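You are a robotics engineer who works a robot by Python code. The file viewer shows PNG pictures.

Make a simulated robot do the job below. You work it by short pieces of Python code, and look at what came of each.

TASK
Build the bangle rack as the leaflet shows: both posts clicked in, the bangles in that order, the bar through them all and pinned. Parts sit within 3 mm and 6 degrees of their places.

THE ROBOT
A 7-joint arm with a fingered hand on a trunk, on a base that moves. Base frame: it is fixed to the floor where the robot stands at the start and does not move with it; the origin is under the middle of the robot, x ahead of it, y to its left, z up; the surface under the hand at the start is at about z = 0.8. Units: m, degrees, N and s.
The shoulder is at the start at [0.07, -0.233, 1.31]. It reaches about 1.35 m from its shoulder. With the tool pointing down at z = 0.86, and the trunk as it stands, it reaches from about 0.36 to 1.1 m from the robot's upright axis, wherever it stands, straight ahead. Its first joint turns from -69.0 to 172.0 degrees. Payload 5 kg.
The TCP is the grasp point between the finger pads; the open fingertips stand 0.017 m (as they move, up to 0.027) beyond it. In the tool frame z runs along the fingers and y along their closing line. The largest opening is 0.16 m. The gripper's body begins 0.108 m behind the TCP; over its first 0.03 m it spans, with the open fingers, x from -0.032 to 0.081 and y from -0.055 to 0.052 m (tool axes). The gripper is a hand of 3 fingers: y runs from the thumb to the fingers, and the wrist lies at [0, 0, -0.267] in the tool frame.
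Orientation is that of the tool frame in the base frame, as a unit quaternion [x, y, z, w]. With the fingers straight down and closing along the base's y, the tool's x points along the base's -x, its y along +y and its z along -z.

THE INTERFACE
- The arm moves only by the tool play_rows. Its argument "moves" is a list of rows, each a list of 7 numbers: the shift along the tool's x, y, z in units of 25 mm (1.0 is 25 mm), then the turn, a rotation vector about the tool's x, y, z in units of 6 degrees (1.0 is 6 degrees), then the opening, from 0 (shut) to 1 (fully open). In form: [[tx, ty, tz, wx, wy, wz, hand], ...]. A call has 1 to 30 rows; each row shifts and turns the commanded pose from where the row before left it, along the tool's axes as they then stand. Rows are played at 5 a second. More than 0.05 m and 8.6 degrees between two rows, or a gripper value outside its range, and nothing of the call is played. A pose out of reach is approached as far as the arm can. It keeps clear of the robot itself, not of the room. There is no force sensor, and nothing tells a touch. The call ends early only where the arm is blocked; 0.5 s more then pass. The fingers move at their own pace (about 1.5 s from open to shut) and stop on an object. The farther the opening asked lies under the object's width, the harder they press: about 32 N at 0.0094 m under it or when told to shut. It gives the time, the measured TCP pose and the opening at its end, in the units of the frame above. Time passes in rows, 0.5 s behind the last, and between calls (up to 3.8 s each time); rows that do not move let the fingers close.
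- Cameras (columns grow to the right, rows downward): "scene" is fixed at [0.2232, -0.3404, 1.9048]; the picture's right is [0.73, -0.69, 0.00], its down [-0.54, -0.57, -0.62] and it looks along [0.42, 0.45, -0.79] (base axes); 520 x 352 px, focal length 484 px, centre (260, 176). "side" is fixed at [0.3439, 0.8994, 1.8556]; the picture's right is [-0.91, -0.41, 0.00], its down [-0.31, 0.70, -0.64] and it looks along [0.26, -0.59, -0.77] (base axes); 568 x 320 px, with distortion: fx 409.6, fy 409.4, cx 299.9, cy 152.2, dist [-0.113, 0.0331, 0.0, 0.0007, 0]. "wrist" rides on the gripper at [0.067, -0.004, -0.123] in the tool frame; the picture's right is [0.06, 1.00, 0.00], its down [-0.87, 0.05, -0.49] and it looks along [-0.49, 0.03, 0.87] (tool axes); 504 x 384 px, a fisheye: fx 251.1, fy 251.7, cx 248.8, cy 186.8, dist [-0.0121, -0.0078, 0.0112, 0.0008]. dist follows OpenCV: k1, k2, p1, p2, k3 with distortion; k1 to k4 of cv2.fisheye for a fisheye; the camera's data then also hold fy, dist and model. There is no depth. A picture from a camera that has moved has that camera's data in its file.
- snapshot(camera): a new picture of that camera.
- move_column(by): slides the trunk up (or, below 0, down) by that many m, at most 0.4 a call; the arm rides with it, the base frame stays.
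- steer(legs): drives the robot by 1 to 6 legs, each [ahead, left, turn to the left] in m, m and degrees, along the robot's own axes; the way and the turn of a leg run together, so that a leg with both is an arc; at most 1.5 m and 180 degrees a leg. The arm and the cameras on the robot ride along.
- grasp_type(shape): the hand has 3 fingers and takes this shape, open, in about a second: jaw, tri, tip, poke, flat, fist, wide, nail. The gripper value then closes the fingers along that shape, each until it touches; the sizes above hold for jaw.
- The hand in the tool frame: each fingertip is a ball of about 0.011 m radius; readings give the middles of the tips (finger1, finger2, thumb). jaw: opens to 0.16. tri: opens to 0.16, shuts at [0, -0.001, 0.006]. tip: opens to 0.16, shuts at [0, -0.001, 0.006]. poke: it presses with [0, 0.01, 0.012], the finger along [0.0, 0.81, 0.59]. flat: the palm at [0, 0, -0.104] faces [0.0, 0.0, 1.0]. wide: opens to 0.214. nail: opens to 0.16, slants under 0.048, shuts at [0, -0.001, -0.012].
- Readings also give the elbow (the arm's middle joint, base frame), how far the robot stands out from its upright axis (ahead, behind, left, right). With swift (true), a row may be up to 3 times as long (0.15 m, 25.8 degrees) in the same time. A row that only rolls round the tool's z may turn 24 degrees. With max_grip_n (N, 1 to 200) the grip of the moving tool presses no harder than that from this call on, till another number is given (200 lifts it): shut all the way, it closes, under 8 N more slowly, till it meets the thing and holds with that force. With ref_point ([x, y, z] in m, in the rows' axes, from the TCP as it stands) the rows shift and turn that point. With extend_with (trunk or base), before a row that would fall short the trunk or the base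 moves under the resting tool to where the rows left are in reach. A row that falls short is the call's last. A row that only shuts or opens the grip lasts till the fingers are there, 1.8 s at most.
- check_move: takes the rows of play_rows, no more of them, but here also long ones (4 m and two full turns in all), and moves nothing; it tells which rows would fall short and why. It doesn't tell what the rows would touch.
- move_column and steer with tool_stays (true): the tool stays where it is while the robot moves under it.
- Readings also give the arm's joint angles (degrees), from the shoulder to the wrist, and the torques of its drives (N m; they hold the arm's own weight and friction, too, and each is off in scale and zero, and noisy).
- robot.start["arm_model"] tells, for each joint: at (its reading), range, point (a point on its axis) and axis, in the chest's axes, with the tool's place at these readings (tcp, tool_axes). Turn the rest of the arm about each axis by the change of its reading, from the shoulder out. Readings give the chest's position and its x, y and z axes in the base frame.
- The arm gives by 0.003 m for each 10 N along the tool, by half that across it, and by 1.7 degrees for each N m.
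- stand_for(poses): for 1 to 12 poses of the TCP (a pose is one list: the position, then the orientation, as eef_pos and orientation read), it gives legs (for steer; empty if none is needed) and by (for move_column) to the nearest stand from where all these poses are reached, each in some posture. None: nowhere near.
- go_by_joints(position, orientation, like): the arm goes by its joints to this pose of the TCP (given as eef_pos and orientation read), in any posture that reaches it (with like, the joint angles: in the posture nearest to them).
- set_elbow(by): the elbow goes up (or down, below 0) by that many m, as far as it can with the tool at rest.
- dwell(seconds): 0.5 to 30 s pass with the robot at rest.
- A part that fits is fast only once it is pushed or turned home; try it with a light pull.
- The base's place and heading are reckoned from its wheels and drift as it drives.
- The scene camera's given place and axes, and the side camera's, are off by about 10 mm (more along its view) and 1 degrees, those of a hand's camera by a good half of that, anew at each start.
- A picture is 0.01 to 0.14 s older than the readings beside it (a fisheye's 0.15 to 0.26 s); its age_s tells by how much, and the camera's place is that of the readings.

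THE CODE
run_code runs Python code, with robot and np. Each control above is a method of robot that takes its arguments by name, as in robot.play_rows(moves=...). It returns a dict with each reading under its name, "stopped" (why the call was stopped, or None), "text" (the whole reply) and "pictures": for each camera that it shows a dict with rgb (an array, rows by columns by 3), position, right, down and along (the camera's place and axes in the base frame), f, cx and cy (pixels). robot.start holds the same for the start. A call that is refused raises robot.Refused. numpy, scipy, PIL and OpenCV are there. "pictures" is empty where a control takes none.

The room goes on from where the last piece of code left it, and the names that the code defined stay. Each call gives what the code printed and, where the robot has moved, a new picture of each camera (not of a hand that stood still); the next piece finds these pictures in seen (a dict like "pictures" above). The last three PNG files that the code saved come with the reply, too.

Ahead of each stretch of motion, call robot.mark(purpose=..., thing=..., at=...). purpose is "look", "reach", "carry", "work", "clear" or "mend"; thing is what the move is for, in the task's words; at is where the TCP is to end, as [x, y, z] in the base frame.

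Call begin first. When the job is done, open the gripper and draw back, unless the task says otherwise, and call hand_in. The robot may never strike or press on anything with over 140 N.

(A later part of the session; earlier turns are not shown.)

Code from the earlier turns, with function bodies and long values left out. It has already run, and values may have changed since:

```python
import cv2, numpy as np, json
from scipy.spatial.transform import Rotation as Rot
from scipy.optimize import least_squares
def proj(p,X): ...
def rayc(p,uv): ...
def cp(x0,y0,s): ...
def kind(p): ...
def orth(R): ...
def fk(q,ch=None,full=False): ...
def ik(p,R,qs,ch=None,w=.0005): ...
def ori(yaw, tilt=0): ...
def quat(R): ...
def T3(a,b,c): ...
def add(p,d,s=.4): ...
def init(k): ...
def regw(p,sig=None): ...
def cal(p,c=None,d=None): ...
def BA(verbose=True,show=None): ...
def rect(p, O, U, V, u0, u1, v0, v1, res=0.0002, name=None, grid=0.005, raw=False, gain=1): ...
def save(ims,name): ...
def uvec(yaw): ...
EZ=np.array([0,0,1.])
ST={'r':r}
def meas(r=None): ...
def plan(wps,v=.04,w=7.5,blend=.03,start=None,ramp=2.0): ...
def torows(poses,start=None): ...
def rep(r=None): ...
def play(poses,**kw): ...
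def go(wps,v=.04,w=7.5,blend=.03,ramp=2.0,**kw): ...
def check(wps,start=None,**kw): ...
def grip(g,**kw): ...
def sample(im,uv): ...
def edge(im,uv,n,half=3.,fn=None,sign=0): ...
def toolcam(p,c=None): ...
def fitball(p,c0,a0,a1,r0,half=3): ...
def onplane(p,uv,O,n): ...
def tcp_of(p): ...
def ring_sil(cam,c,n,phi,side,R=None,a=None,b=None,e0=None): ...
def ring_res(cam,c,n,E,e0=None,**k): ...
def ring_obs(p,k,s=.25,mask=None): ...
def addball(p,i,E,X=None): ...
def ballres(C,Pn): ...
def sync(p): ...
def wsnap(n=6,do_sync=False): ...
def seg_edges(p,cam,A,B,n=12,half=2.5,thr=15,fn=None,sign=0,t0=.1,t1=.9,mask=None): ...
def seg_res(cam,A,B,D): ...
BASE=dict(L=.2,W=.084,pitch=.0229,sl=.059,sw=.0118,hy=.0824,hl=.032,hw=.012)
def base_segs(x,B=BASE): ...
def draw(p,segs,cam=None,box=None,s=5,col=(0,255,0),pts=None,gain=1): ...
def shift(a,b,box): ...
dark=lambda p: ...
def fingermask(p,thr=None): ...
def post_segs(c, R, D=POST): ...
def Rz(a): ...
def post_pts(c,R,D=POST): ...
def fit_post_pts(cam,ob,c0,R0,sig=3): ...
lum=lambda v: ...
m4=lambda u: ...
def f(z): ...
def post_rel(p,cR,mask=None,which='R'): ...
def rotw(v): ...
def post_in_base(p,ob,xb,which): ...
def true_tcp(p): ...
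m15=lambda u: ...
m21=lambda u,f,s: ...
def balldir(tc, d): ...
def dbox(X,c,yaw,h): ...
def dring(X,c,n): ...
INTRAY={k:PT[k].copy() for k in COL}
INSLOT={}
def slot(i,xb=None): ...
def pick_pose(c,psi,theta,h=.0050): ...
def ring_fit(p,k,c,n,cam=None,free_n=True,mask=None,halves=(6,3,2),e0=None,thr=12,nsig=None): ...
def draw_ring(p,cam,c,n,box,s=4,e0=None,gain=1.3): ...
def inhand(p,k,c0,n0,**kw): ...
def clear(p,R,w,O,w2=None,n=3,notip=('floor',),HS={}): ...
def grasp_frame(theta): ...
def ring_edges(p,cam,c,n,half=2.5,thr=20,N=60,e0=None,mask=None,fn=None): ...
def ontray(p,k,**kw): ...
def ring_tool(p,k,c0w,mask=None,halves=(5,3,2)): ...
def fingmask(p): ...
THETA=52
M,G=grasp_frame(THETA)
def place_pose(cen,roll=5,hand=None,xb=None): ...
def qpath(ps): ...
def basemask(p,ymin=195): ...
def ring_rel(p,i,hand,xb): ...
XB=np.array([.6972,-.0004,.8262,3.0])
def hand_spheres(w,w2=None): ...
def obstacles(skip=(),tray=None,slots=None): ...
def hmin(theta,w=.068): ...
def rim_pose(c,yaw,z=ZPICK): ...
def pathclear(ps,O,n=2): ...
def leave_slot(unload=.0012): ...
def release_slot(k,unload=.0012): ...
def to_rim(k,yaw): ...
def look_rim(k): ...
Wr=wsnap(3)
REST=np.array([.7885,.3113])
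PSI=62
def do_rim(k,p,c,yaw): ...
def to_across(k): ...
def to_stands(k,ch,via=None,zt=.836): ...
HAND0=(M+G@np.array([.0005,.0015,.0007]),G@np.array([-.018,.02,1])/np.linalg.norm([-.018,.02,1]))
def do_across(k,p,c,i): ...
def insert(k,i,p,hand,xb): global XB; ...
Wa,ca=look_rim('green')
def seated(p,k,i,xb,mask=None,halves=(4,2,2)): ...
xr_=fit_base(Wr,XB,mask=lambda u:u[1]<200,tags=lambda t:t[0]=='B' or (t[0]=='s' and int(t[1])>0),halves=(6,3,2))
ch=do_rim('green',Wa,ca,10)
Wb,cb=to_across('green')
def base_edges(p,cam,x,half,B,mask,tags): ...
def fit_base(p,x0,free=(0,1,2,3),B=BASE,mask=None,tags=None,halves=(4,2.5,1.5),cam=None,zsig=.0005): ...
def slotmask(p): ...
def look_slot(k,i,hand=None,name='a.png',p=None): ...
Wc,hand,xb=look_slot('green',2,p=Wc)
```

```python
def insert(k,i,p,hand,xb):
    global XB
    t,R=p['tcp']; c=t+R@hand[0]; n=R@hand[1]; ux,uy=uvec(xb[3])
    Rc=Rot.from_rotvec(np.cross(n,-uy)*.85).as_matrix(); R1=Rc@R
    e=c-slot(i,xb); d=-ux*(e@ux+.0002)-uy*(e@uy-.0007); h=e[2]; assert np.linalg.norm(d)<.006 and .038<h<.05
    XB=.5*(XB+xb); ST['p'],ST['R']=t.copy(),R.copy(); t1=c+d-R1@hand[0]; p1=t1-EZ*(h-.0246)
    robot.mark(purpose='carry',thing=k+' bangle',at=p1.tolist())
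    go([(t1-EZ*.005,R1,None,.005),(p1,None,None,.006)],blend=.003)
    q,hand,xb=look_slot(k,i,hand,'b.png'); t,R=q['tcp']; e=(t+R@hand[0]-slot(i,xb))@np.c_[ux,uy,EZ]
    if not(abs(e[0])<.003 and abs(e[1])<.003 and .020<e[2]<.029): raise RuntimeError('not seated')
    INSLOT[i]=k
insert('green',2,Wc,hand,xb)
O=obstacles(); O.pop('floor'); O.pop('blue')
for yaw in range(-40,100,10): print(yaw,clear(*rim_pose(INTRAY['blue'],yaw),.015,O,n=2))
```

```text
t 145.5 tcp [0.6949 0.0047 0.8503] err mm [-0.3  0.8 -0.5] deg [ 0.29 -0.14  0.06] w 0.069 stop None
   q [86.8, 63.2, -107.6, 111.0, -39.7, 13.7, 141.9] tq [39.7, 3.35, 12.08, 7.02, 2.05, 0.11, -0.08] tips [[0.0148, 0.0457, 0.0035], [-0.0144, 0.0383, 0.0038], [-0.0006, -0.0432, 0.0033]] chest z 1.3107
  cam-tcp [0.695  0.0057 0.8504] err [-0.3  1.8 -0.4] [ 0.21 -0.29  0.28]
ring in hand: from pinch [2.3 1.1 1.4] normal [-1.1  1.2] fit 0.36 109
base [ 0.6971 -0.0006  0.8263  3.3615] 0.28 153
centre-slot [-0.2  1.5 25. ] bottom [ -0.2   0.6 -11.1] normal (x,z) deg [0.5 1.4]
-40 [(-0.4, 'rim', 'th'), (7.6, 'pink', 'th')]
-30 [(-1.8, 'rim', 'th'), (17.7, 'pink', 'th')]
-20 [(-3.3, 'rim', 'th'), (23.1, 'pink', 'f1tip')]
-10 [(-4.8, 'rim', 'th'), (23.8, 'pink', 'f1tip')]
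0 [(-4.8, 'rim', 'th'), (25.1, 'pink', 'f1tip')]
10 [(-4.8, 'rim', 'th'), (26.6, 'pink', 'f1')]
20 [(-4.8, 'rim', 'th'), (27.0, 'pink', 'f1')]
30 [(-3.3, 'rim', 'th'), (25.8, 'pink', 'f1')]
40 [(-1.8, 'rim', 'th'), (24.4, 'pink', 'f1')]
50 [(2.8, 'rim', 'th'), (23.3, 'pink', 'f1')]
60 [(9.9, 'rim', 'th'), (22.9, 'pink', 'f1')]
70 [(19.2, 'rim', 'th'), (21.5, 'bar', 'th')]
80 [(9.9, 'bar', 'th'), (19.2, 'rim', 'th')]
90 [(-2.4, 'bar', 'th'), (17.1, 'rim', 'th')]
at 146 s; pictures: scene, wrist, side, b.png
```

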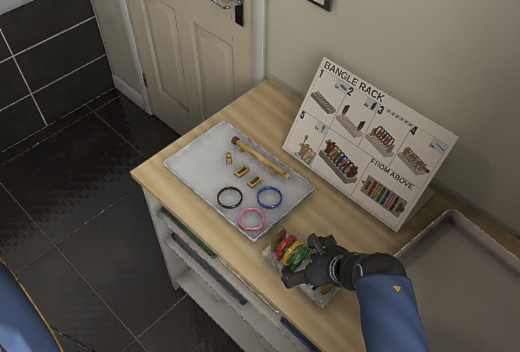

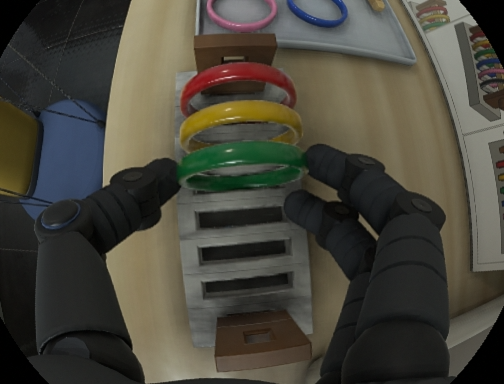

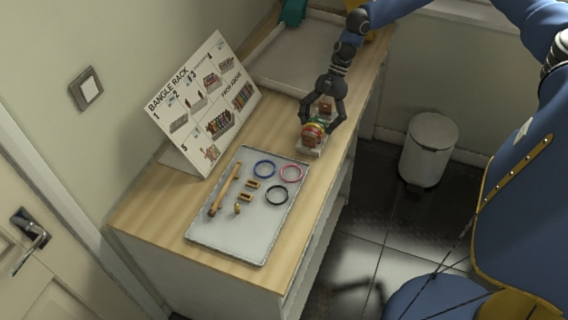

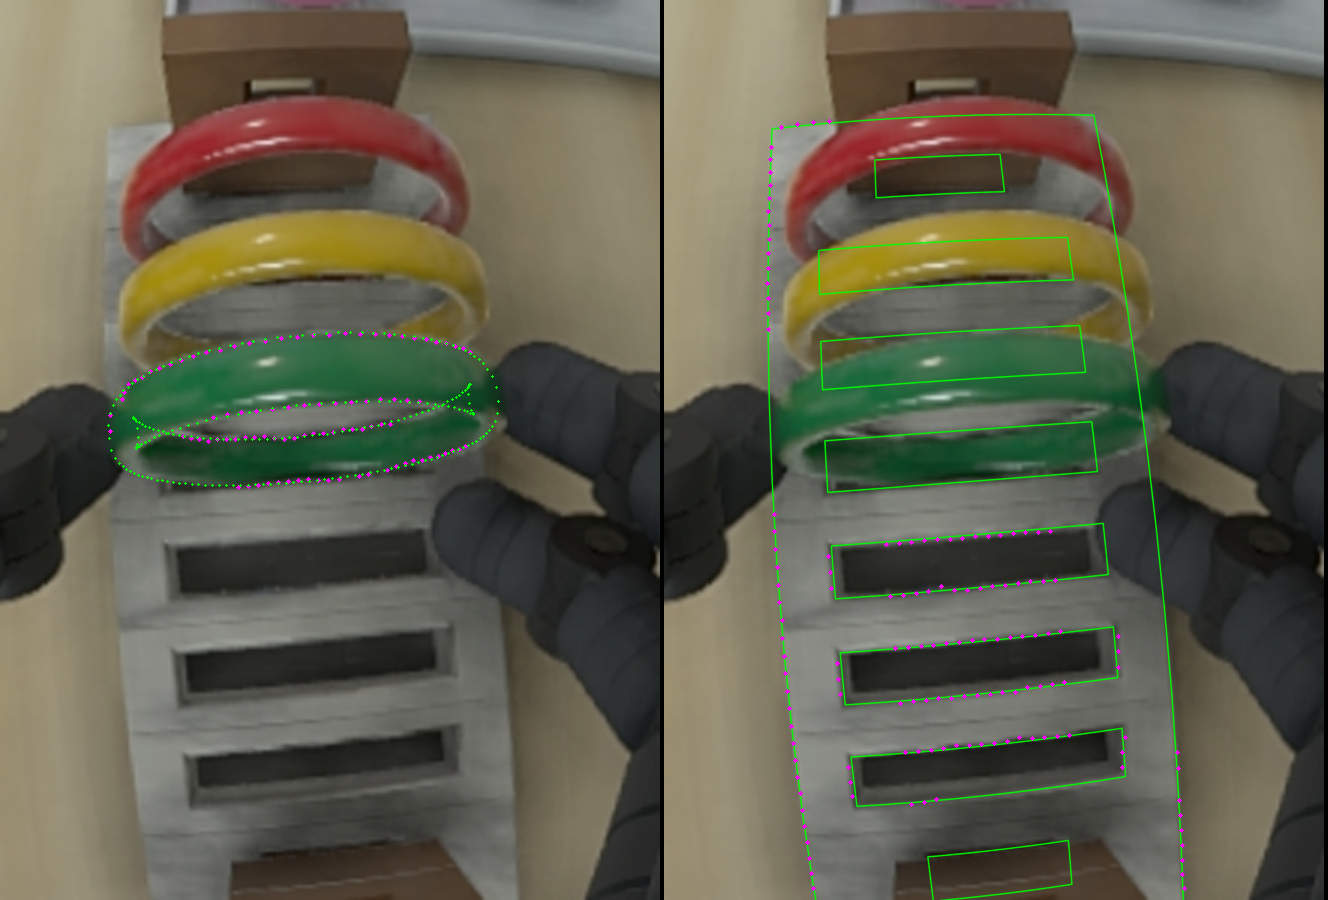

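```python
release_slot('green',.0003)
Wr=wsnap(3); xr_=fit_base(Wr,XB,mask=lambda u:np.hypot(u[0]-325,u[1]-205)<22 or (140<u[1]<200 and 170<u[0]<330),tags=lambda t:t[0]=='B' or (t[0]=='s' and int(t[1])>2),halves=(5,3,2)); print(xr_)
for i,k in INSLOT.items(): seated(Wr,k,i,xr_[0])
save([draw(Wr,base_segs(xr_[0]),box=(150,50,350,330),s=4,gain=1.3)],'b.png')
def to_rim(k,yaw,zmid=.89):
    p0=ST['p']; pp,pR=rim_pose(INTRAY[k],yaw); O=obstacles(); O.pop('floor')
    ps=plan([(np.r_[p0[:2],.94],None,None,.03),(np.r_[pp[:2],zmid],pR,.015/.16,.045),(pp+EZ*.022,None,None,.025)],blend=.03,w=8.3)
    pc=pathclear(ps,O); print(len(ps),'path',pc,'pick',clear(pp,pR,.015,O)); assert pc[0][0]>4
    robot.mark(purpose='reach',thing=k+' bangle',at=pp.tolist()); play(ps)
to_rim('blue',64,.9)
Wa,ca=look_rim('blue')
```

```text
t 147.8 tcp [0.6934 0.005  0.881 ] err mm [-1.8  1.1 -2.1] deg [0.   0.23 0.01] w 0.0857 stop None
   q [90.6, 63.7, -108.1, 112.5, -41.7, 14.8, 144.4] tq [40.56, 0.39, 12.7, 5.81, 1.92, 0.06, 0.05] tips [[0.0149, 0.053, 0.006], [-0.0155, 0.053, 0.0075], [0.0003, -0.0553, 0.005]] chest z 1.3058
  cam-tcp [0.6943 0.0049 0.8808] err [-1.   1.  -2.3] [-0.04  0.08  0.04]
(array([ 0.6964, -0.001 ,  0.827 ,  3.2651]), 0.26, 150)
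red centre-slot [ 2.   1.3 20.7] normal (x,z) deg [0.  0.4] 0.37 101
yellow centre-slot [ 1.6  1.9 18.1] normal (x,z) deg [0.5 0.6] 0.41 128
green centre-slot [ 2.5  1.1 16.3] normal (x,z) deg [ 0.4 -0.2] 0.33 74
25 path [(13.2, 'blue', 'f1tipnail'), (18.4, 'slot2', 'f2tip')] pick [(2.6, 'blue', 'f1tip'), (12.9, 'rim', 'th'), (22.9, 'pink', 'f1')]
t 153.3 tcp [0.8158 0.2039 0.8256] err mm [-0.1  0.5  0.5] deg [-0.1  -0.06  0.01] w 0.0153 stop None
   q [101.6, 15.1, -125.1, 89.2, -58.2, 11.2, 10.0] tq [59.4, 1.82, 9.0, 0.77, -0.07, -0.59, -0.02] tips [[0.0149, 0.0182, -0.0128], [-0.015, 0.0185, -0.0121], [0.0, -0.0193, -0.0127]] chest z 1.3122
  cam-tcp [0.8163 0.2045 0.8253] err [0.4 1.1 0.2] [-0.04 -0.07 -0.01]
blue [0.79   0.2171 0.8116] expected [0.7899 0.2161 0.8101] in tool [ 0.2 29.2 13.6] 0.44 90
at 153 s; pictures: scene, wrist, side, b.png, a.png
```

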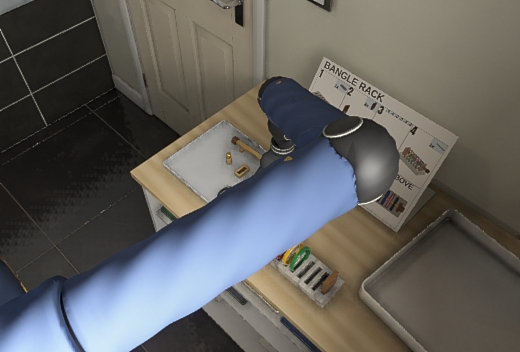

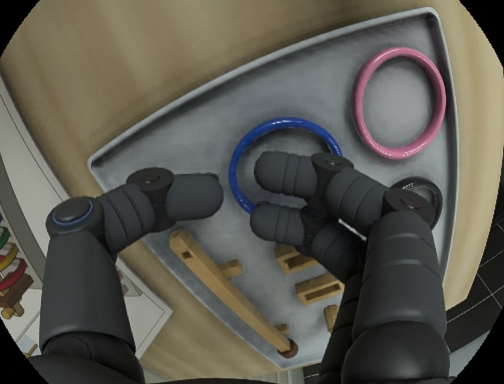

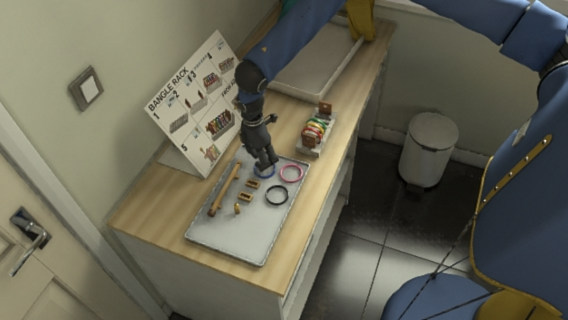

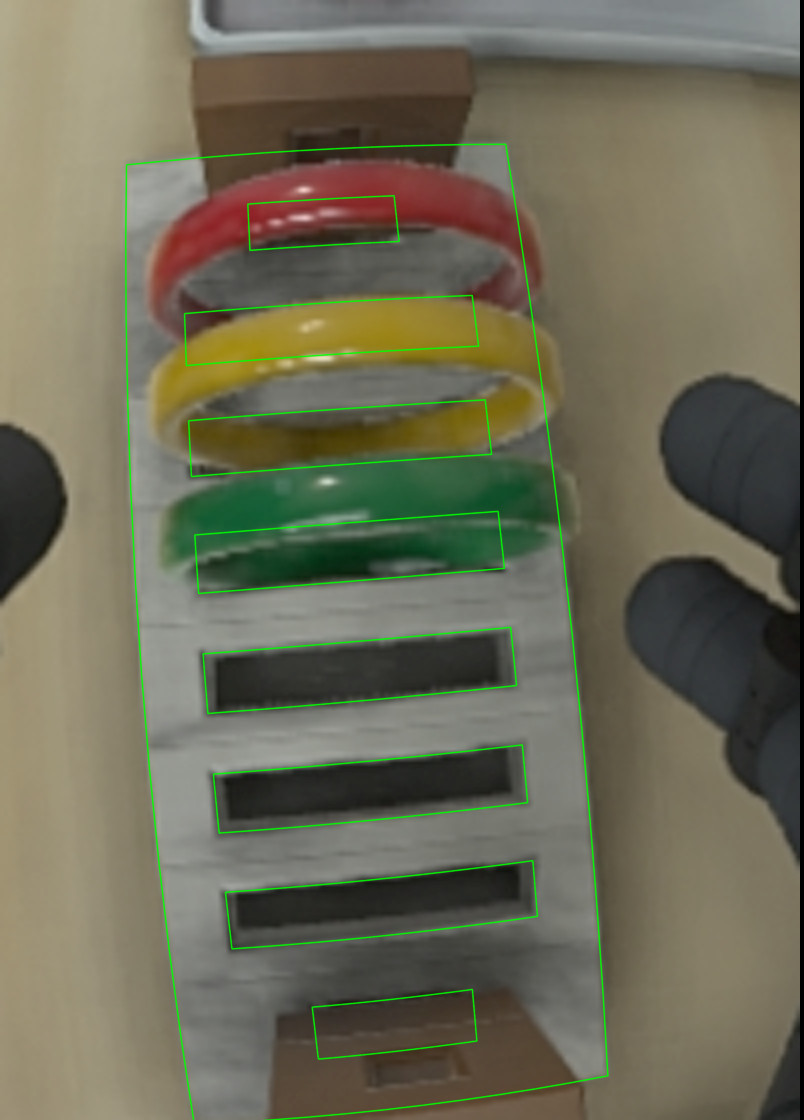

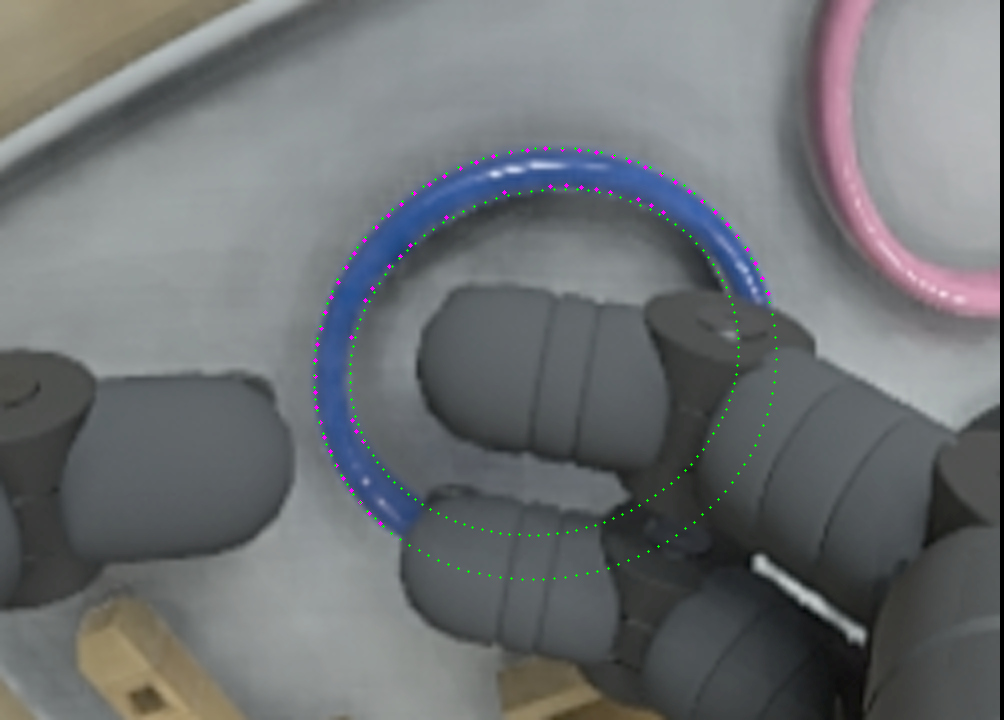

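```python
ch=do_rim('blue',Wa,ca,64)
to_stands('blue',ch,via=([.815,.235,.840],None,None,.03),zt=.84)
Wb,cb=to_across('blue')
```

```text
t 154.7 tcp [0.8153 0.2055 0.8037] err mm [-0.7  1.1 -0.4] deg [-0.1  -0.06 -0.15] w 0.0148 stop None
   q [99.9, 14.8, -125.4, 88.2, -57.5, 10.2, 9.7] tq [58.87, 1.55, 8.7, 0.6, -0.07, -0.58, 0.04] tips [[0.0154, 0.0175, -0.0105], [-0.0155, 0.018, -0.0111], [0.0, -0.0193, -0.0127]] chest z 1.3122
shoulder torque change -0.5
t 156.2 tcp [0.8149 0.2057 0.8041] err mm [-1.1  1.3  0. ] deg [ 0.06 -0.1  -0.15] w 0.0071 stop None
   q [100.0, 14.8, -125.4, 88.3, -57.5, 10.1, 9.8] tq [59.59, 0.27, 9.41, 1.06, -0.3, -0.62, 0.04] tips [[0.0151, 0.0139, -0.0106], [-0.0152, 0.0138, -0.0102], [0.0002, -0.0159, -0.0141]] chest z 1.3122
t 157.6 tcp [0.8155 0.2056 0.8302] err mm [-0.5  1.2  0.1] deg [ 0.06 -0.1  -0.15] w 0.007 stop None
   q [101.6, 15.3, -124.4, 89.3, -58.9, 11.2, 10.0] tq [59.77, 0.61, 9.55, 0.15, -0.21, -0.43, -0.06] tips [[0.0151, 0.0139, -0.0106], [-0.0152, 0.0138, -0.0102], [0.0002, -0.0159, -0.0141]] chest z 1.3122
  cam-tcp [0.8155 0.2064 0.83  ] err [-0.5  2.  -0.1] [-0.07  0.02 -0.02]
in hand [-0.0003  0.0296 -0.0068] [ 0.0016  0.0159 -0.9999] 0.3 76
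7 hand [(22.4, 'bar', 'th'), (24.1, 'bar', 'th')] bangle (19.7, 'stand0.28')
t 159.3 tcp [0.8136 0.2971 0.8152] err mm [-0.9 -0.1  0.2] deg [0.2  0.12 0.26] w 0.007 stop None
   q [99.1, 7.7, -122.1, 83.7, -60.2, 11.9, 14.6] tq [60.68, 3.09, 9.71, 0.67, -0.03, -0.54, -0.08] tips [[0.0151, 0.0139, -0.0106], [-0.0152, 0.0138, -0.0102], [0.0002, -0.0159, -0.0141]] chest z 1.3081
  cam-tcp [0.815  0.2961 0.8157] err [ 0.5 -1.   0.7] [0.11 0.17 0.36]
set at [0.7889 0.3101 0.8207]
t 163.1 tcp [0.7916 0.3111 0.8368] err mm [ 1.3 -0.5  0.9] deg [-0.04 -0.14 -0.44] w 0.0812 stop None
   q [83.8, 37.0, -113.9, 107.3, -11.5, -12.9, 2.9] tq [49.95, 2.25, 14.42, 7.96, 2.49, -0.29, -0.07] tips [[0.0154, 0.0509, 0.0062], [-0.0157, 0.0511, 0.0062], [-0.0006, -0.0533, 0.0054]] chest z 1.309
  cam-tcp [0.791  0.3123 0.8369] err [0.7 0.8 1. ] [-0.05 -0.1  -0.11]
blue at [0.7902 0.3116 0.8201] from pinch [ 0.9 -0.1 -8.6] normal [ 0.  -0.1] fit 0.39 130
at 163 s; pictures: scene, wrist, side, b.png, a.png
```

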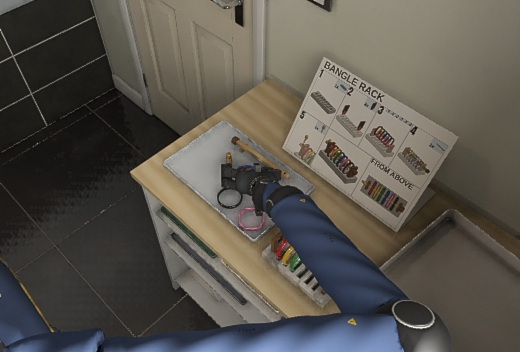

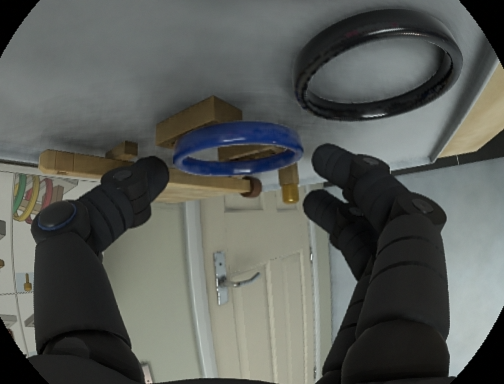

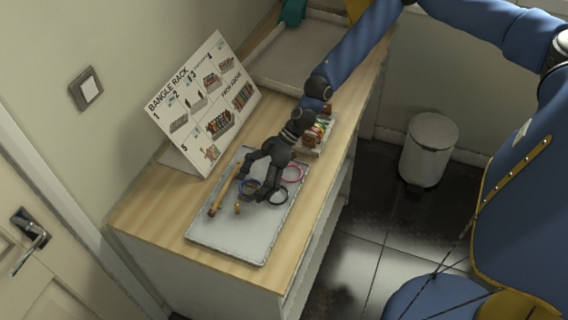

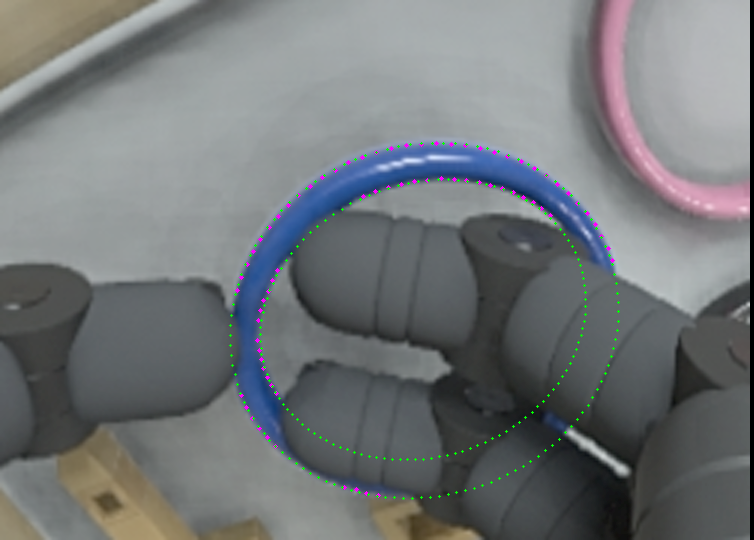

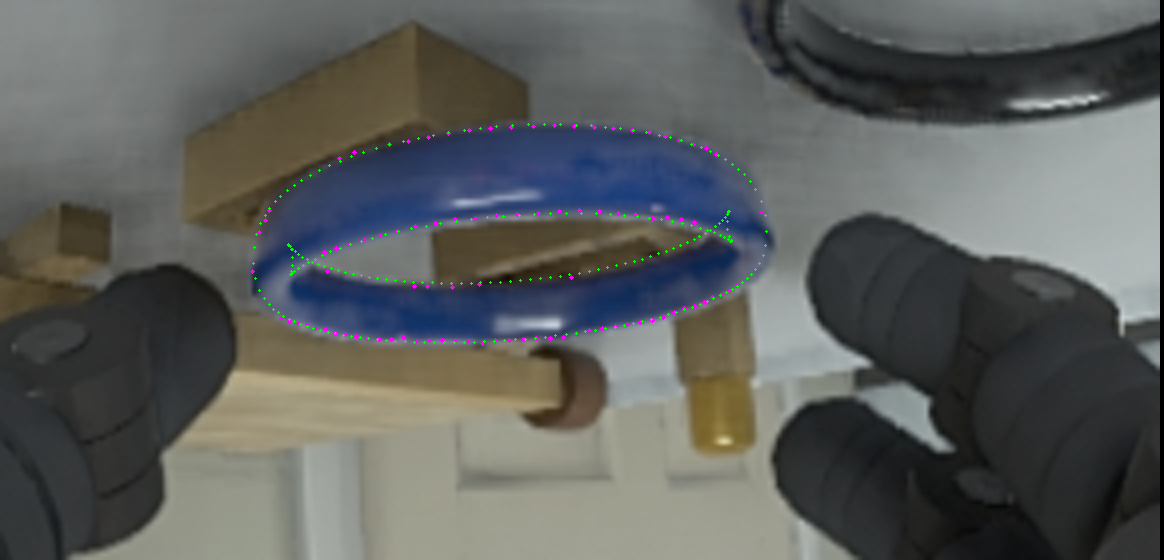

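```python
import inspect
Wc,hand,xb=do_across('blue',Wb,cb,3)
```

```text
t 164.4 tcp [0.791  0.3111 0.8273] err mm [-0.9 -0.7 -1.4] deg [-0.08  0.03 -0.21] w 0.0759 stop None
   q [83.3, 36.8, -114.2, 106.8, -10.8, -13.0, 2.3] tq [49.24, 2.53, 11.09, 7.71, 2.43, -0.38, 0.08] tips [[0.0149, 0.0487, 0.0059], [-0.0151, 0.0484, 0.0058], [0.0008, -0.0499, 0.0049]] chest z 1.309
t 165.3 tcp [0.7905 0.3125 0.8269] err mm [-1.4  0.7 -1.8] deg [ 0.01  0.08 -0.17] w 0.0687 stop None
   q [83.2, 36.8, -114.2, 106.8, -10.8, -12.8, 2.3] tq [51.25, 2.56, 12.44, 7.87, 2.9, -0.29, 0.02] tips [[0.0152, 0.0467, 0.0036], [-0.015, 0.0402, 0.0031], [0.0, -0.0447, 0.0017]] chest z 1.309
27 hand [(7.6, 'postL', 'thtipnail'), (10.8, 'postL', 'th')] bangle (12.0, 'slot2')
t 171.1 tcp [ 0.6927 -0.0199  0.8674] err mm [-4.2 -0.  -1. ] deg [ 0.07  0.09 -0.44] w 0.0676 stop None
   q [84.8, 66.4, -103.1, 111.1, -41.9, 15.6, 140.7] tq [37.95, 3.91, 12.37, 6.42, 1.97, 0.14, -0.05] tips [[0.0152, 0.0467, 0.0036], [-0.0146, 0.0394, 0.0036], [0.0, -0.0447, 0.0017]] chest z 1.3089
  cam-tcp [ 0.6932 -0.0216  0.8668] err [-3.7 -1.7 -1.6] [ 0.05 -0.11 -0.32]
ring in hand: from pinch [3.7 0.9 3. ] normal [-0.8  0.3] fit 0.38 120
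base [ 0.6968 -0.0015  0.8249  2.8217] 0.19 106
centre-slot [-3.1 -3.7 42.5] bottom [-3.1 -3.5  6.4] normal (x,z) deg [-0.7 -0.4]
at 171 s; pictures: scene, wrist, side, a.png
```

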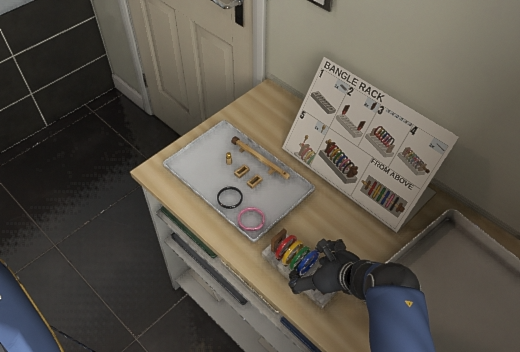

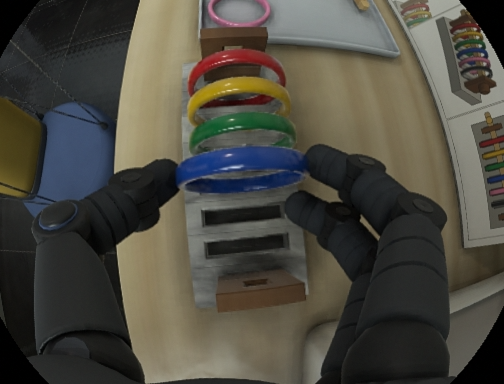

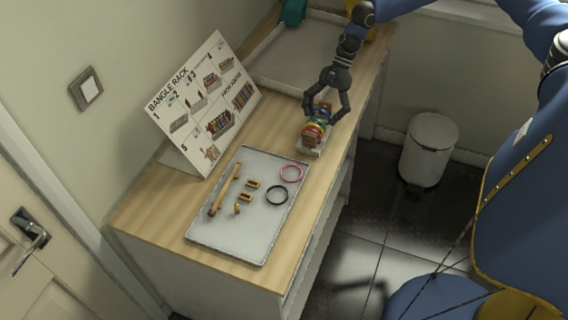

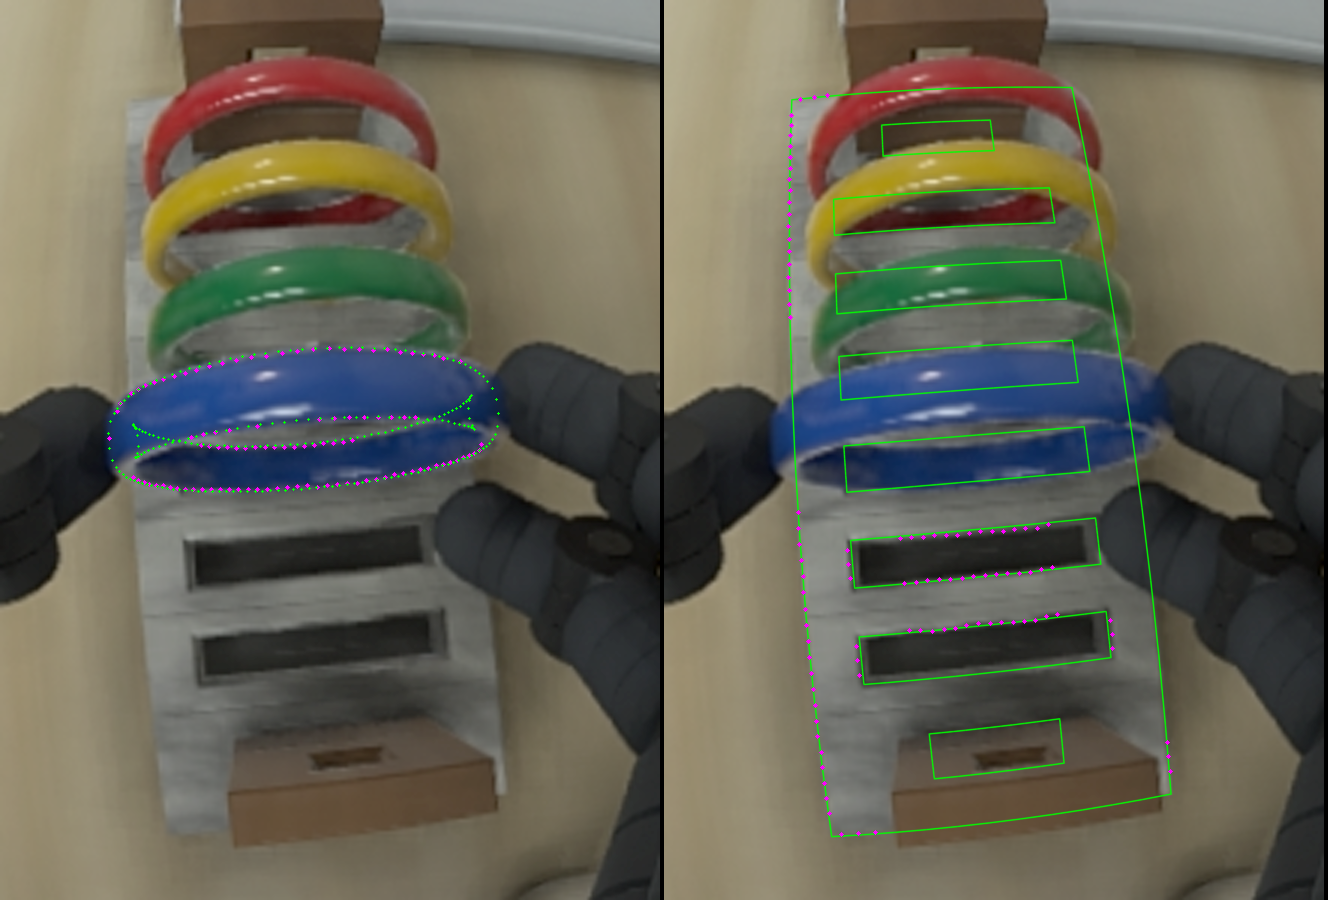

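```python
insert('blue',3,Wc,hand,xb)
```

```text
t 172.6 tcp [ 0.696  -0.0154  0.8495] err mm [0.1 1.6 0.5] deg [ 0.14  0.01 -0.14] w 0.0676 stop None
   q [84.7, 65.1, -105.1, 110.0, -40.3, 15.3, 139.8] tq [38.8, 4.41, 12.32, 7.32, 1.97, 0.07, -0.04] tips [[0.0152, 0.0467, 0.0036], [-0.0146, 0.0394, 0.0036], [0.0, -0.0447, 0.0017]] chest z 1.3088
  cam-tcp [ 0.6977 -0.0163  0.8491] err [1.8 0.7 0.1] [ 0.03 -0.22 -0.09]
ring in hand: from pinch [1.6 1.5 3.4] normal [-2.3  0.4] fit 0.43 121
base [ 0.697 -0.002  0.826  3.261] 0.17 107
centre-slot [ 1.8  1.8 24.4] bottom [  1.8   0.8 -11.7] normal (x,z) deg [-0.8  1.5]
at 173 s; pictures: scene, wrist, side, b.png
```

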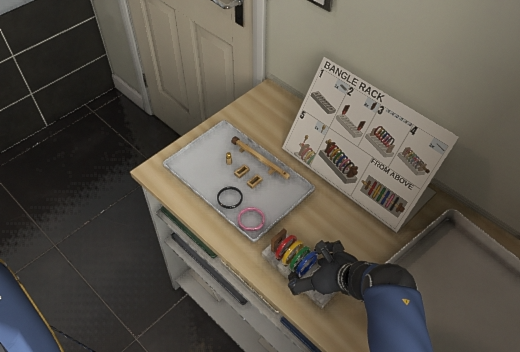

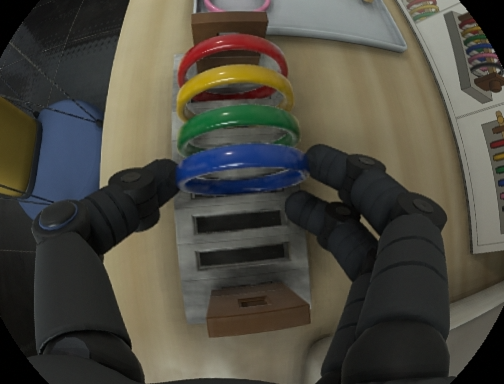

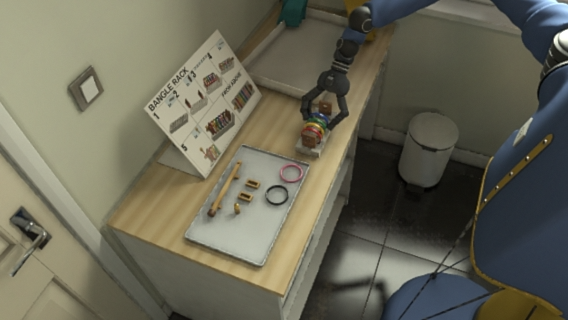

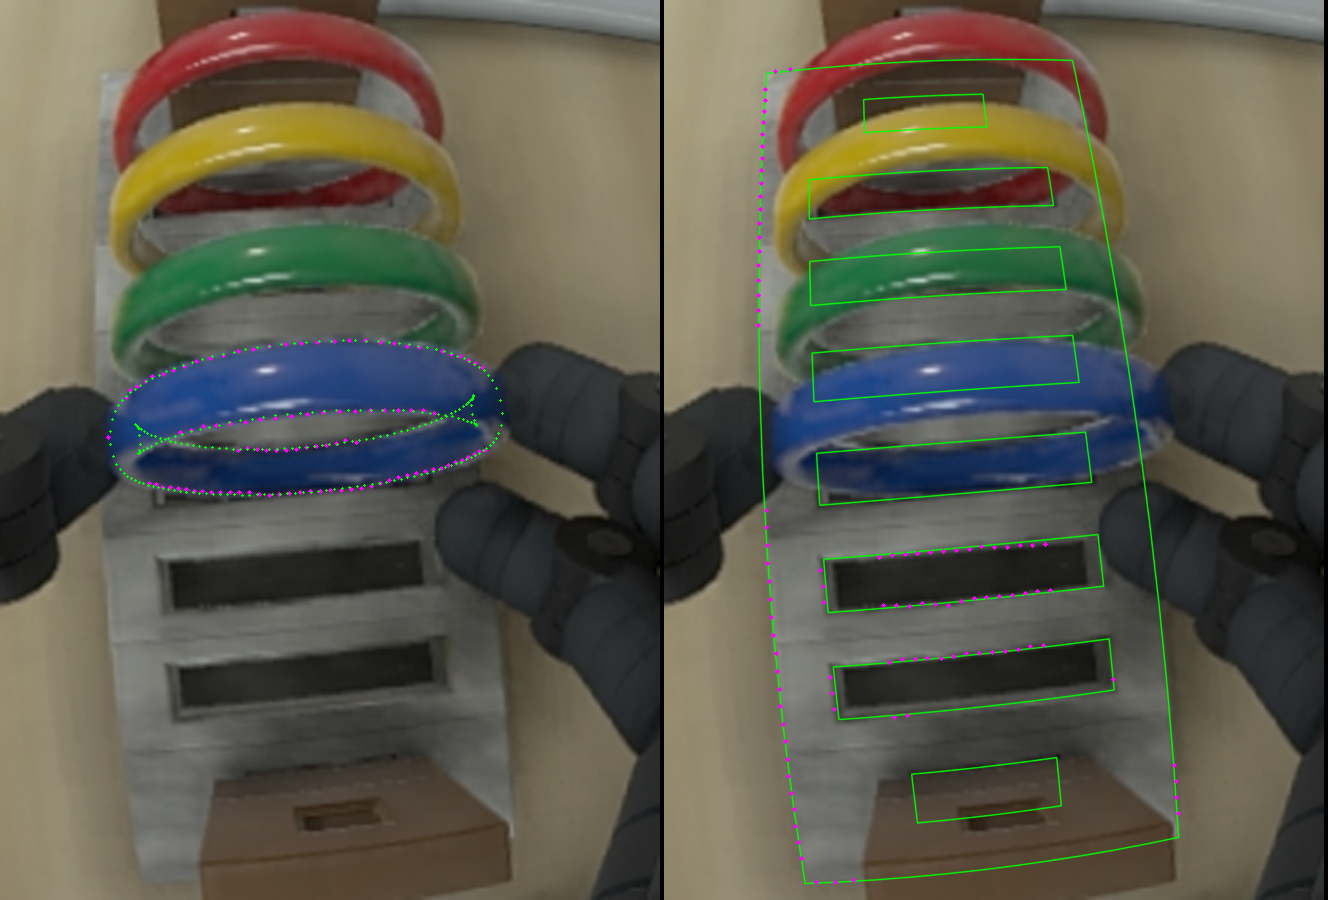

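```python
release_slot('blue',.0003)
p=wsnap()
print(INTRAY, INSLOT, REST, PSI, THETA)
O=obstacles();O.pop('floor');O.pop('pink')
for yaw in range(20,200,10): print(yaw,clear(*rim_pose(INTRAY['pink'],yaw),.015,O))
```

```text
t 175.4 tcp [ 0.6964 -0.0162  0.8816] err mm [0.5 0.8 0.3] deg [-0.12 -0.03 -0.25] w 0.0861 stop None
   q [86.4, 66.0, -103.3, 111.4, -42.9, 16.1, 141.4] tq [38.6, 3.19, 12.21, 6.41, 2.01, 0.13, -0.06] tips [[0.0144, 0.0534, 0.0057], [-0.0151, 0.0542, 0.0062], [-0.0001, -0.0551, 0.0048]] chest z 1.3087
  cam-tcp [ 0.6972 -0.0164  0.8829] err [1.4 0.7 1.6] [ 0.19 -0.1  -0.13]
{'pink': array([0.7047, 0.1971, 0.8101]), 'black': array([0.7086, 0.2905, 0.8101])} {0: 'red', 1: 'yellow', 2: 'green', 3: 'blue'} [0.7885 0.3113] 62 52
20 [(-7.7, 'rim', 'th'), (10.3, 'base', 'th'), (17.3, 'postL', 'th')]
30 [(-7.7, 'rim', 'th'), (17.9, 'base', 'th'), (28.8, 'black', 'f2')]
40 [(-6.3, 'rim', 'th'), (28.4, 'black', 'f2'), (29.9, 'base', 'th')]
50 [(-3.3, 'rim', 'th'), (28.8, 'black', 'f2'), (41.7, 'postL', 'cam')]
60 [(-0.4, 'rim', 'th'), (29.9, 'black', 'f2'), (40.7, 'postL', 'cam')]
70 [(7.7, 'rim', 'th'), (31.7, 'black', 'f2'), (41.4, 'postL', 'cam')]
80 [(11.7, 'rim', 'f1'), (33.1, 'black', 'f2'), (45.0, 'postL', 'cam')]
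90 [(12.1, 'rim', 'f1'), (32.9, 'black', 'f2'), (47.6, 'postL', 'cam')]
100 [(12.1, 'rim', 'f2'), (31.4, 'black', 'f2tip'), (52.8, 'stand0.28', 'th')]
110 [(11.1, 'rim', 'f2'), (30.0, 'black', 'f2tip'), (39.9, 'stand0.28', 'th')]
120 [(9.7, 'rim', 'f2'), (28.4, 'stand0.28', 'th'), (29.4, 'black', 'f2tip')]
130 [(9.0, 'rim', 'f2'), (20.2, 'stand0.28', 'th'), (22.7, 'black', 'th')]
140 [(8.9, 'rim', 'f2'), (12.0, 'black', 'th'), (18.4, 'stand0.28', 'th')]
150 [(1.8, 'black', 'th'), (9.5, 'rim', 'f2'), (24.2, 'stand0.28', 'th')]
160 [(-4.3, 'black', 'th'), (10.8, 'rim', 'f2'), (34.6, 'stand0.28', 'th')]
170 [(-6.5, 'black', 'th'), (12.1, 'rim', 'f2'), (47.0, 'stand0.28', 'th')]
180 [(-6.6, 'black', 'th'), (14.9, 'rim', 'f2'), (60.1, 'stand0.28', 'th')]
190 [(-5.7, 'black', 'th'), (16.2, 'rim', 'f2tip'), (60.4, 'base', 'f2')]
at 175 s; pictures: scene, wrist, side
```

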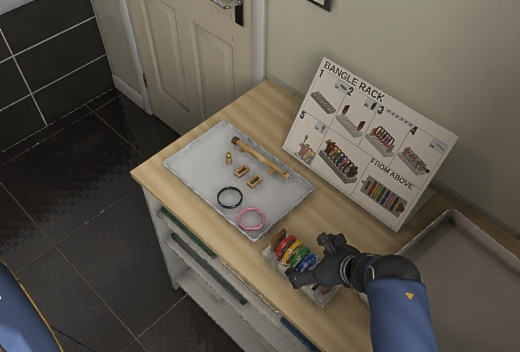

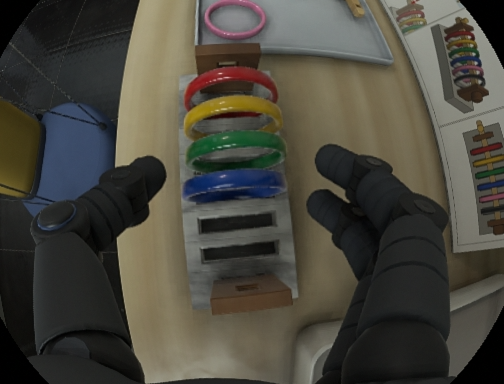

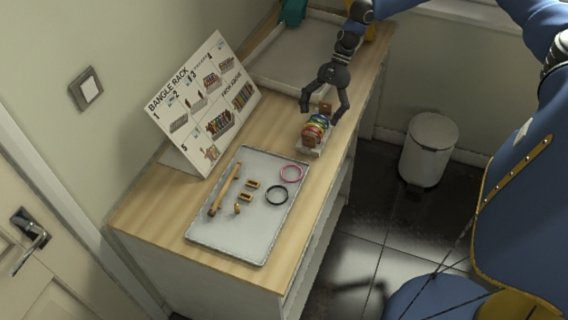

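```python
for i,k in INSLOT.items():
    try: seated(p,k,i,XB)
    except Exception as e: print(k,e)
to_rim('pink',82,zmid=.9); Wa,ca=look_rim('pink')
```

```text
red centre-slot [ 0.8 -0.5 25.2] normal (x,z) deg [0.  0.4] 0.29 113
yellow centre-slot [ 1.   0.9 23.7] normal (x,z) deg [0.5 0.3] 0.45 109
green centre-slot [ 1.6  1.4 19.1] normal (x,z) deg [1.1 0.4] 0.4 104
blue centre-slot [-2.7 -0.1 21.7] normal (x,z) deg [ 0.7 -1.3] 0.23 73
27 path [(13.2, 'pink', 'f1tipnail'), (16.6, 'slot3', 'f2tip')] pick [(2.6, 'pink', 'f2tip'), (12.1, 'rim', 'f1'), (33.2, 'black', 'f2')]
t 181.4 tcp [0.7336 0.1934 0.8255] err mm [0.2 0.4 0.4] deg [0.01 0.16 0.05] w 0.0149 stop None
   q [104.2, 18.1, -126.7, 102.0, -56.0, 6.8, -0.3] tq [55.35, 0.48, 8.74, 1.74, -0.05, -0.56, -0.02] tips [[0.0153, 0.0179, -0.0125], [-0.0147, 0.0183, -0.0114], [0.0005, -0.0198, -0.0135]] chest z 1.31
  cam-tcp [0.7346 0.1945 0.8253] err [1.2 1.4 0.2] [0.08 0.23 0.04]
pink [0.7057 0.1964 0.8107] expected [0.7047 0.1971 0.8101] in tool [ 2.1 28.9 14.7] 0.29 95
at 181 s; pictures: scene, wrist, side, a.png
```

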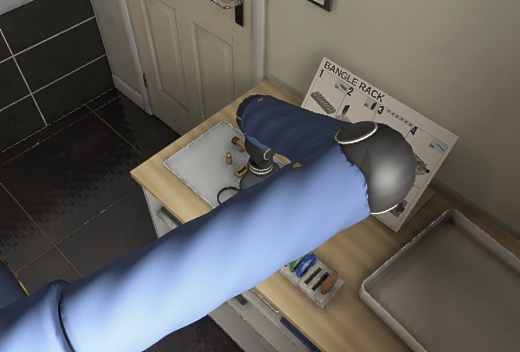

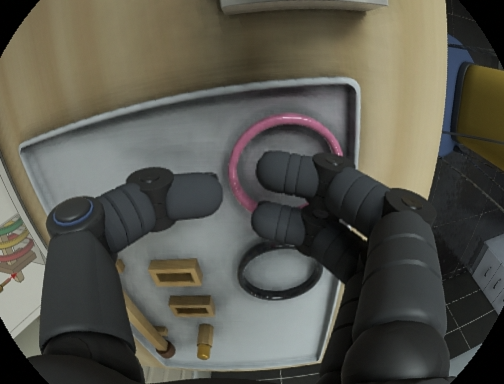

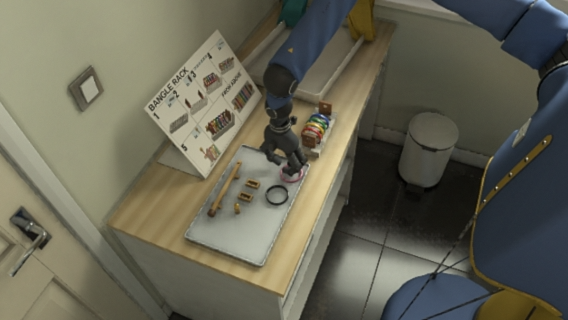

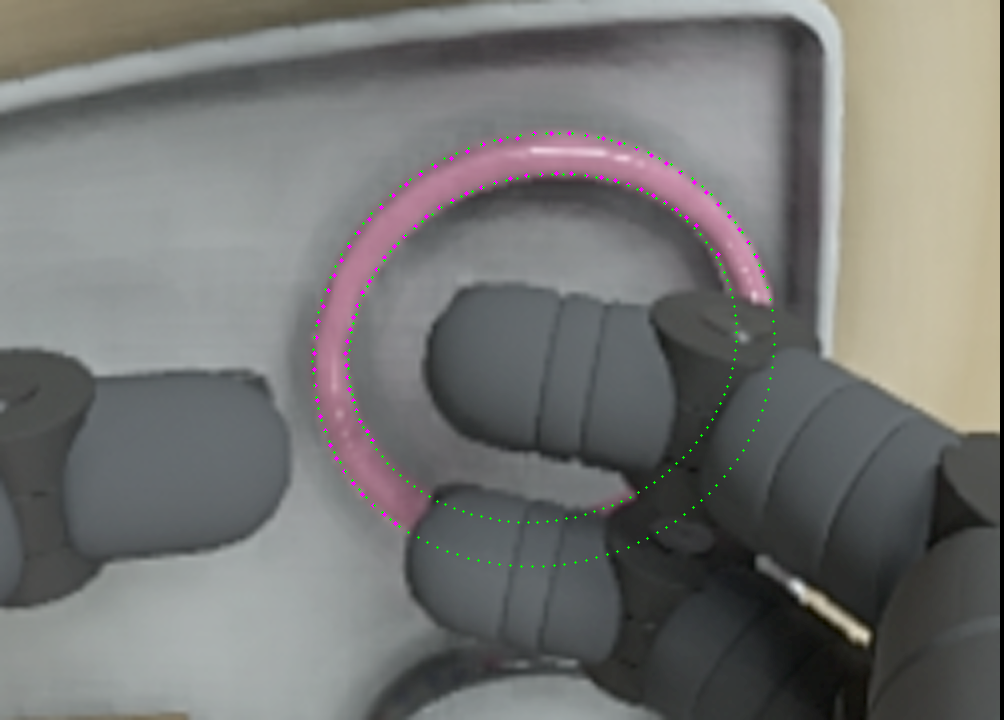

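```python
ch=do_rim('pink',Wa,ca,82)
```

```text
t 182.7 tcp [0.7343 0.1924 0.8037] err mm [-0.1  0.   0.1] deg [-0.25 -0.06  0.13] w 0.0149 stop None
   q [102.5, 17.7, -127.3, 101.1, -55.5, 5.2, -0.8] tq [56.37, 0.62, 9.24, 2.45, -0.18, -0.56, 0.08] tips [[0.0153, 0.0179, -0.0125], [-0.0147, 0.0183, -0.0114], [0.0005, -0.0198, -0.0135]] chest z 1.31
shoulder torque change 1.0
t 183.6 tcp [0.7342 0.1924 0.804 ] err mm [-0.2  0.   0.4] deg [-0.25 -0.06  0.13] w 0.0084 stop None
   q [102.5, 17.8, -127.3, 101.1, -55.5, 5.3, -0.8] tq [56.0, 0.43, 8.97, 1.83, -0.3, -0.43, -0.03] tips [[0.0139, 0.0149, -0.0121], [-0.0146, 0.0134, -0.0111], [0.0012, -0.0161, -0.0142]] chest z 1.31
t 185.0 tcp [0.733  0.1916 0.8298] err mm [-1.4 -0.8  0.2] deg [-0.25 -0.06  0.13] w 0.0077 stop None
   q [104.2, 18.4, -126.2, 102.3, -56.7, 6.4, -0.3] tq [55.17, 0.12, 9.12, 1.81, -0.27, -0.44, -0.06] tips [[0.0139, 0.0149, -0.0121], [-0.0145, 0.014, -0.011], [-0.0005, -0.015, -0.0133]] chest z 1.31
  cam-tcp [0.7344 0.193  0.8286] err [ 0.1  0.7 -1.1] [-0.13 -0.07  0.15]
in hand [-0.0004  0.0299 -0.0067] [ 0.033   0.0453 -0.9984] 0.23 62
at 185 s; pictures: scene, wrist, side, b.png
```

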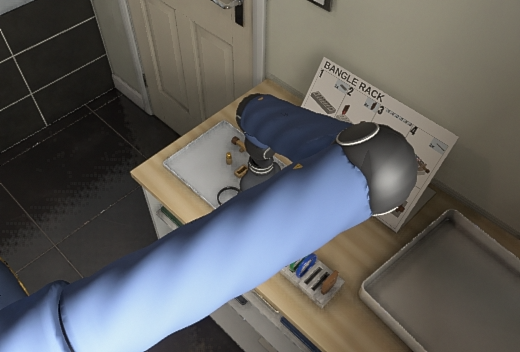

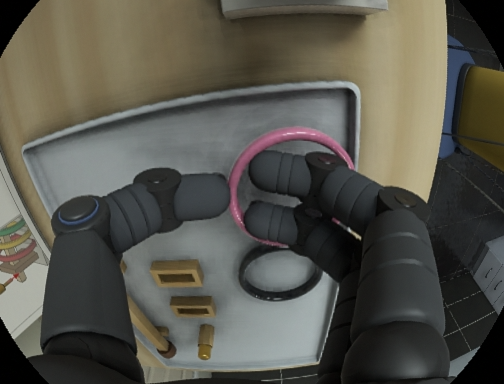

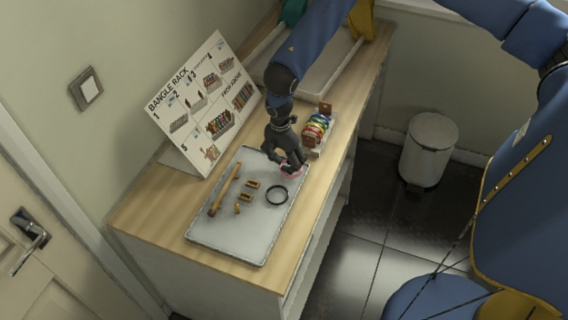

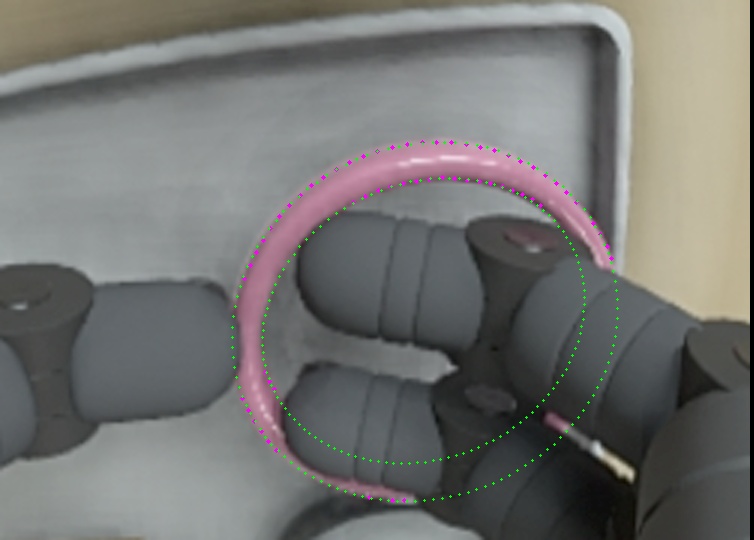

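```python
to_stands('pink',ch,via=([.765,.225,.84],ori(76),None,.03),zt=.84)
Wb,cb=to_across('pink')
```

```text
8 hand [(24.8, 'bar', 'th'), (26.4, 'stand0.28', 'f2tipnail')] bangle (14.2, 'rim')
t 186.9 tcp [0.8149 0.2967 0.8163] err mm [ 0.1 -0.2  1.3] deg [0.1  0.06 0.01] w 0.0069 stop None
   q [98.6, 7.8, -121.5, 83.5, -60.5, 11.6, 14.5] tq [60.26, 2.9, 9.73, 0.42, -0.08, -0.57, 0.02] tips [[0.0145, 0.0127, -0.0127], [-0.0145, 0.014, -0.011], [0.0001, -0.0156, -0.0125]] chest z 1.3106
  cam-tcp [0.8152 0.2975 0.8159] err [0.4 0.6 0.9] [0.19 0.07 0.16]
set at [0.7889 0.3118 0.8207]
t 190.5 tcp [0.7919 0.3118 0.8367] err mm [ 1.6 -1.5  0.8] deg [-0.11 -0.   -0.46] w 0.082 stop None
   q [83.1, 37.2, -112.9, 107.3, -12.2, -13.1, 2.5] tq [50.62, 2.85, 12.39, 7.9, 2.91, -0.47, 0.0] tips [[0.015, 0.0511, 0.0058], [-0.015, 0.051, 0.0062], [0.0009, -0.0524, 0.0045]] chest z 1.3107
  cam-tcp [0.7902 0.3118 0.8382] err [-0.  -1.5  2.4] [-0.2  -0.08 -0.25]
pink at [0.7886 0.3108 0.822 ] from pinch [ 0.3  0.5 -8.1] normal [-0.1 -0.2] fit 0.25 108
at 191 s; pictures: scene, wrist, side, a.png
```

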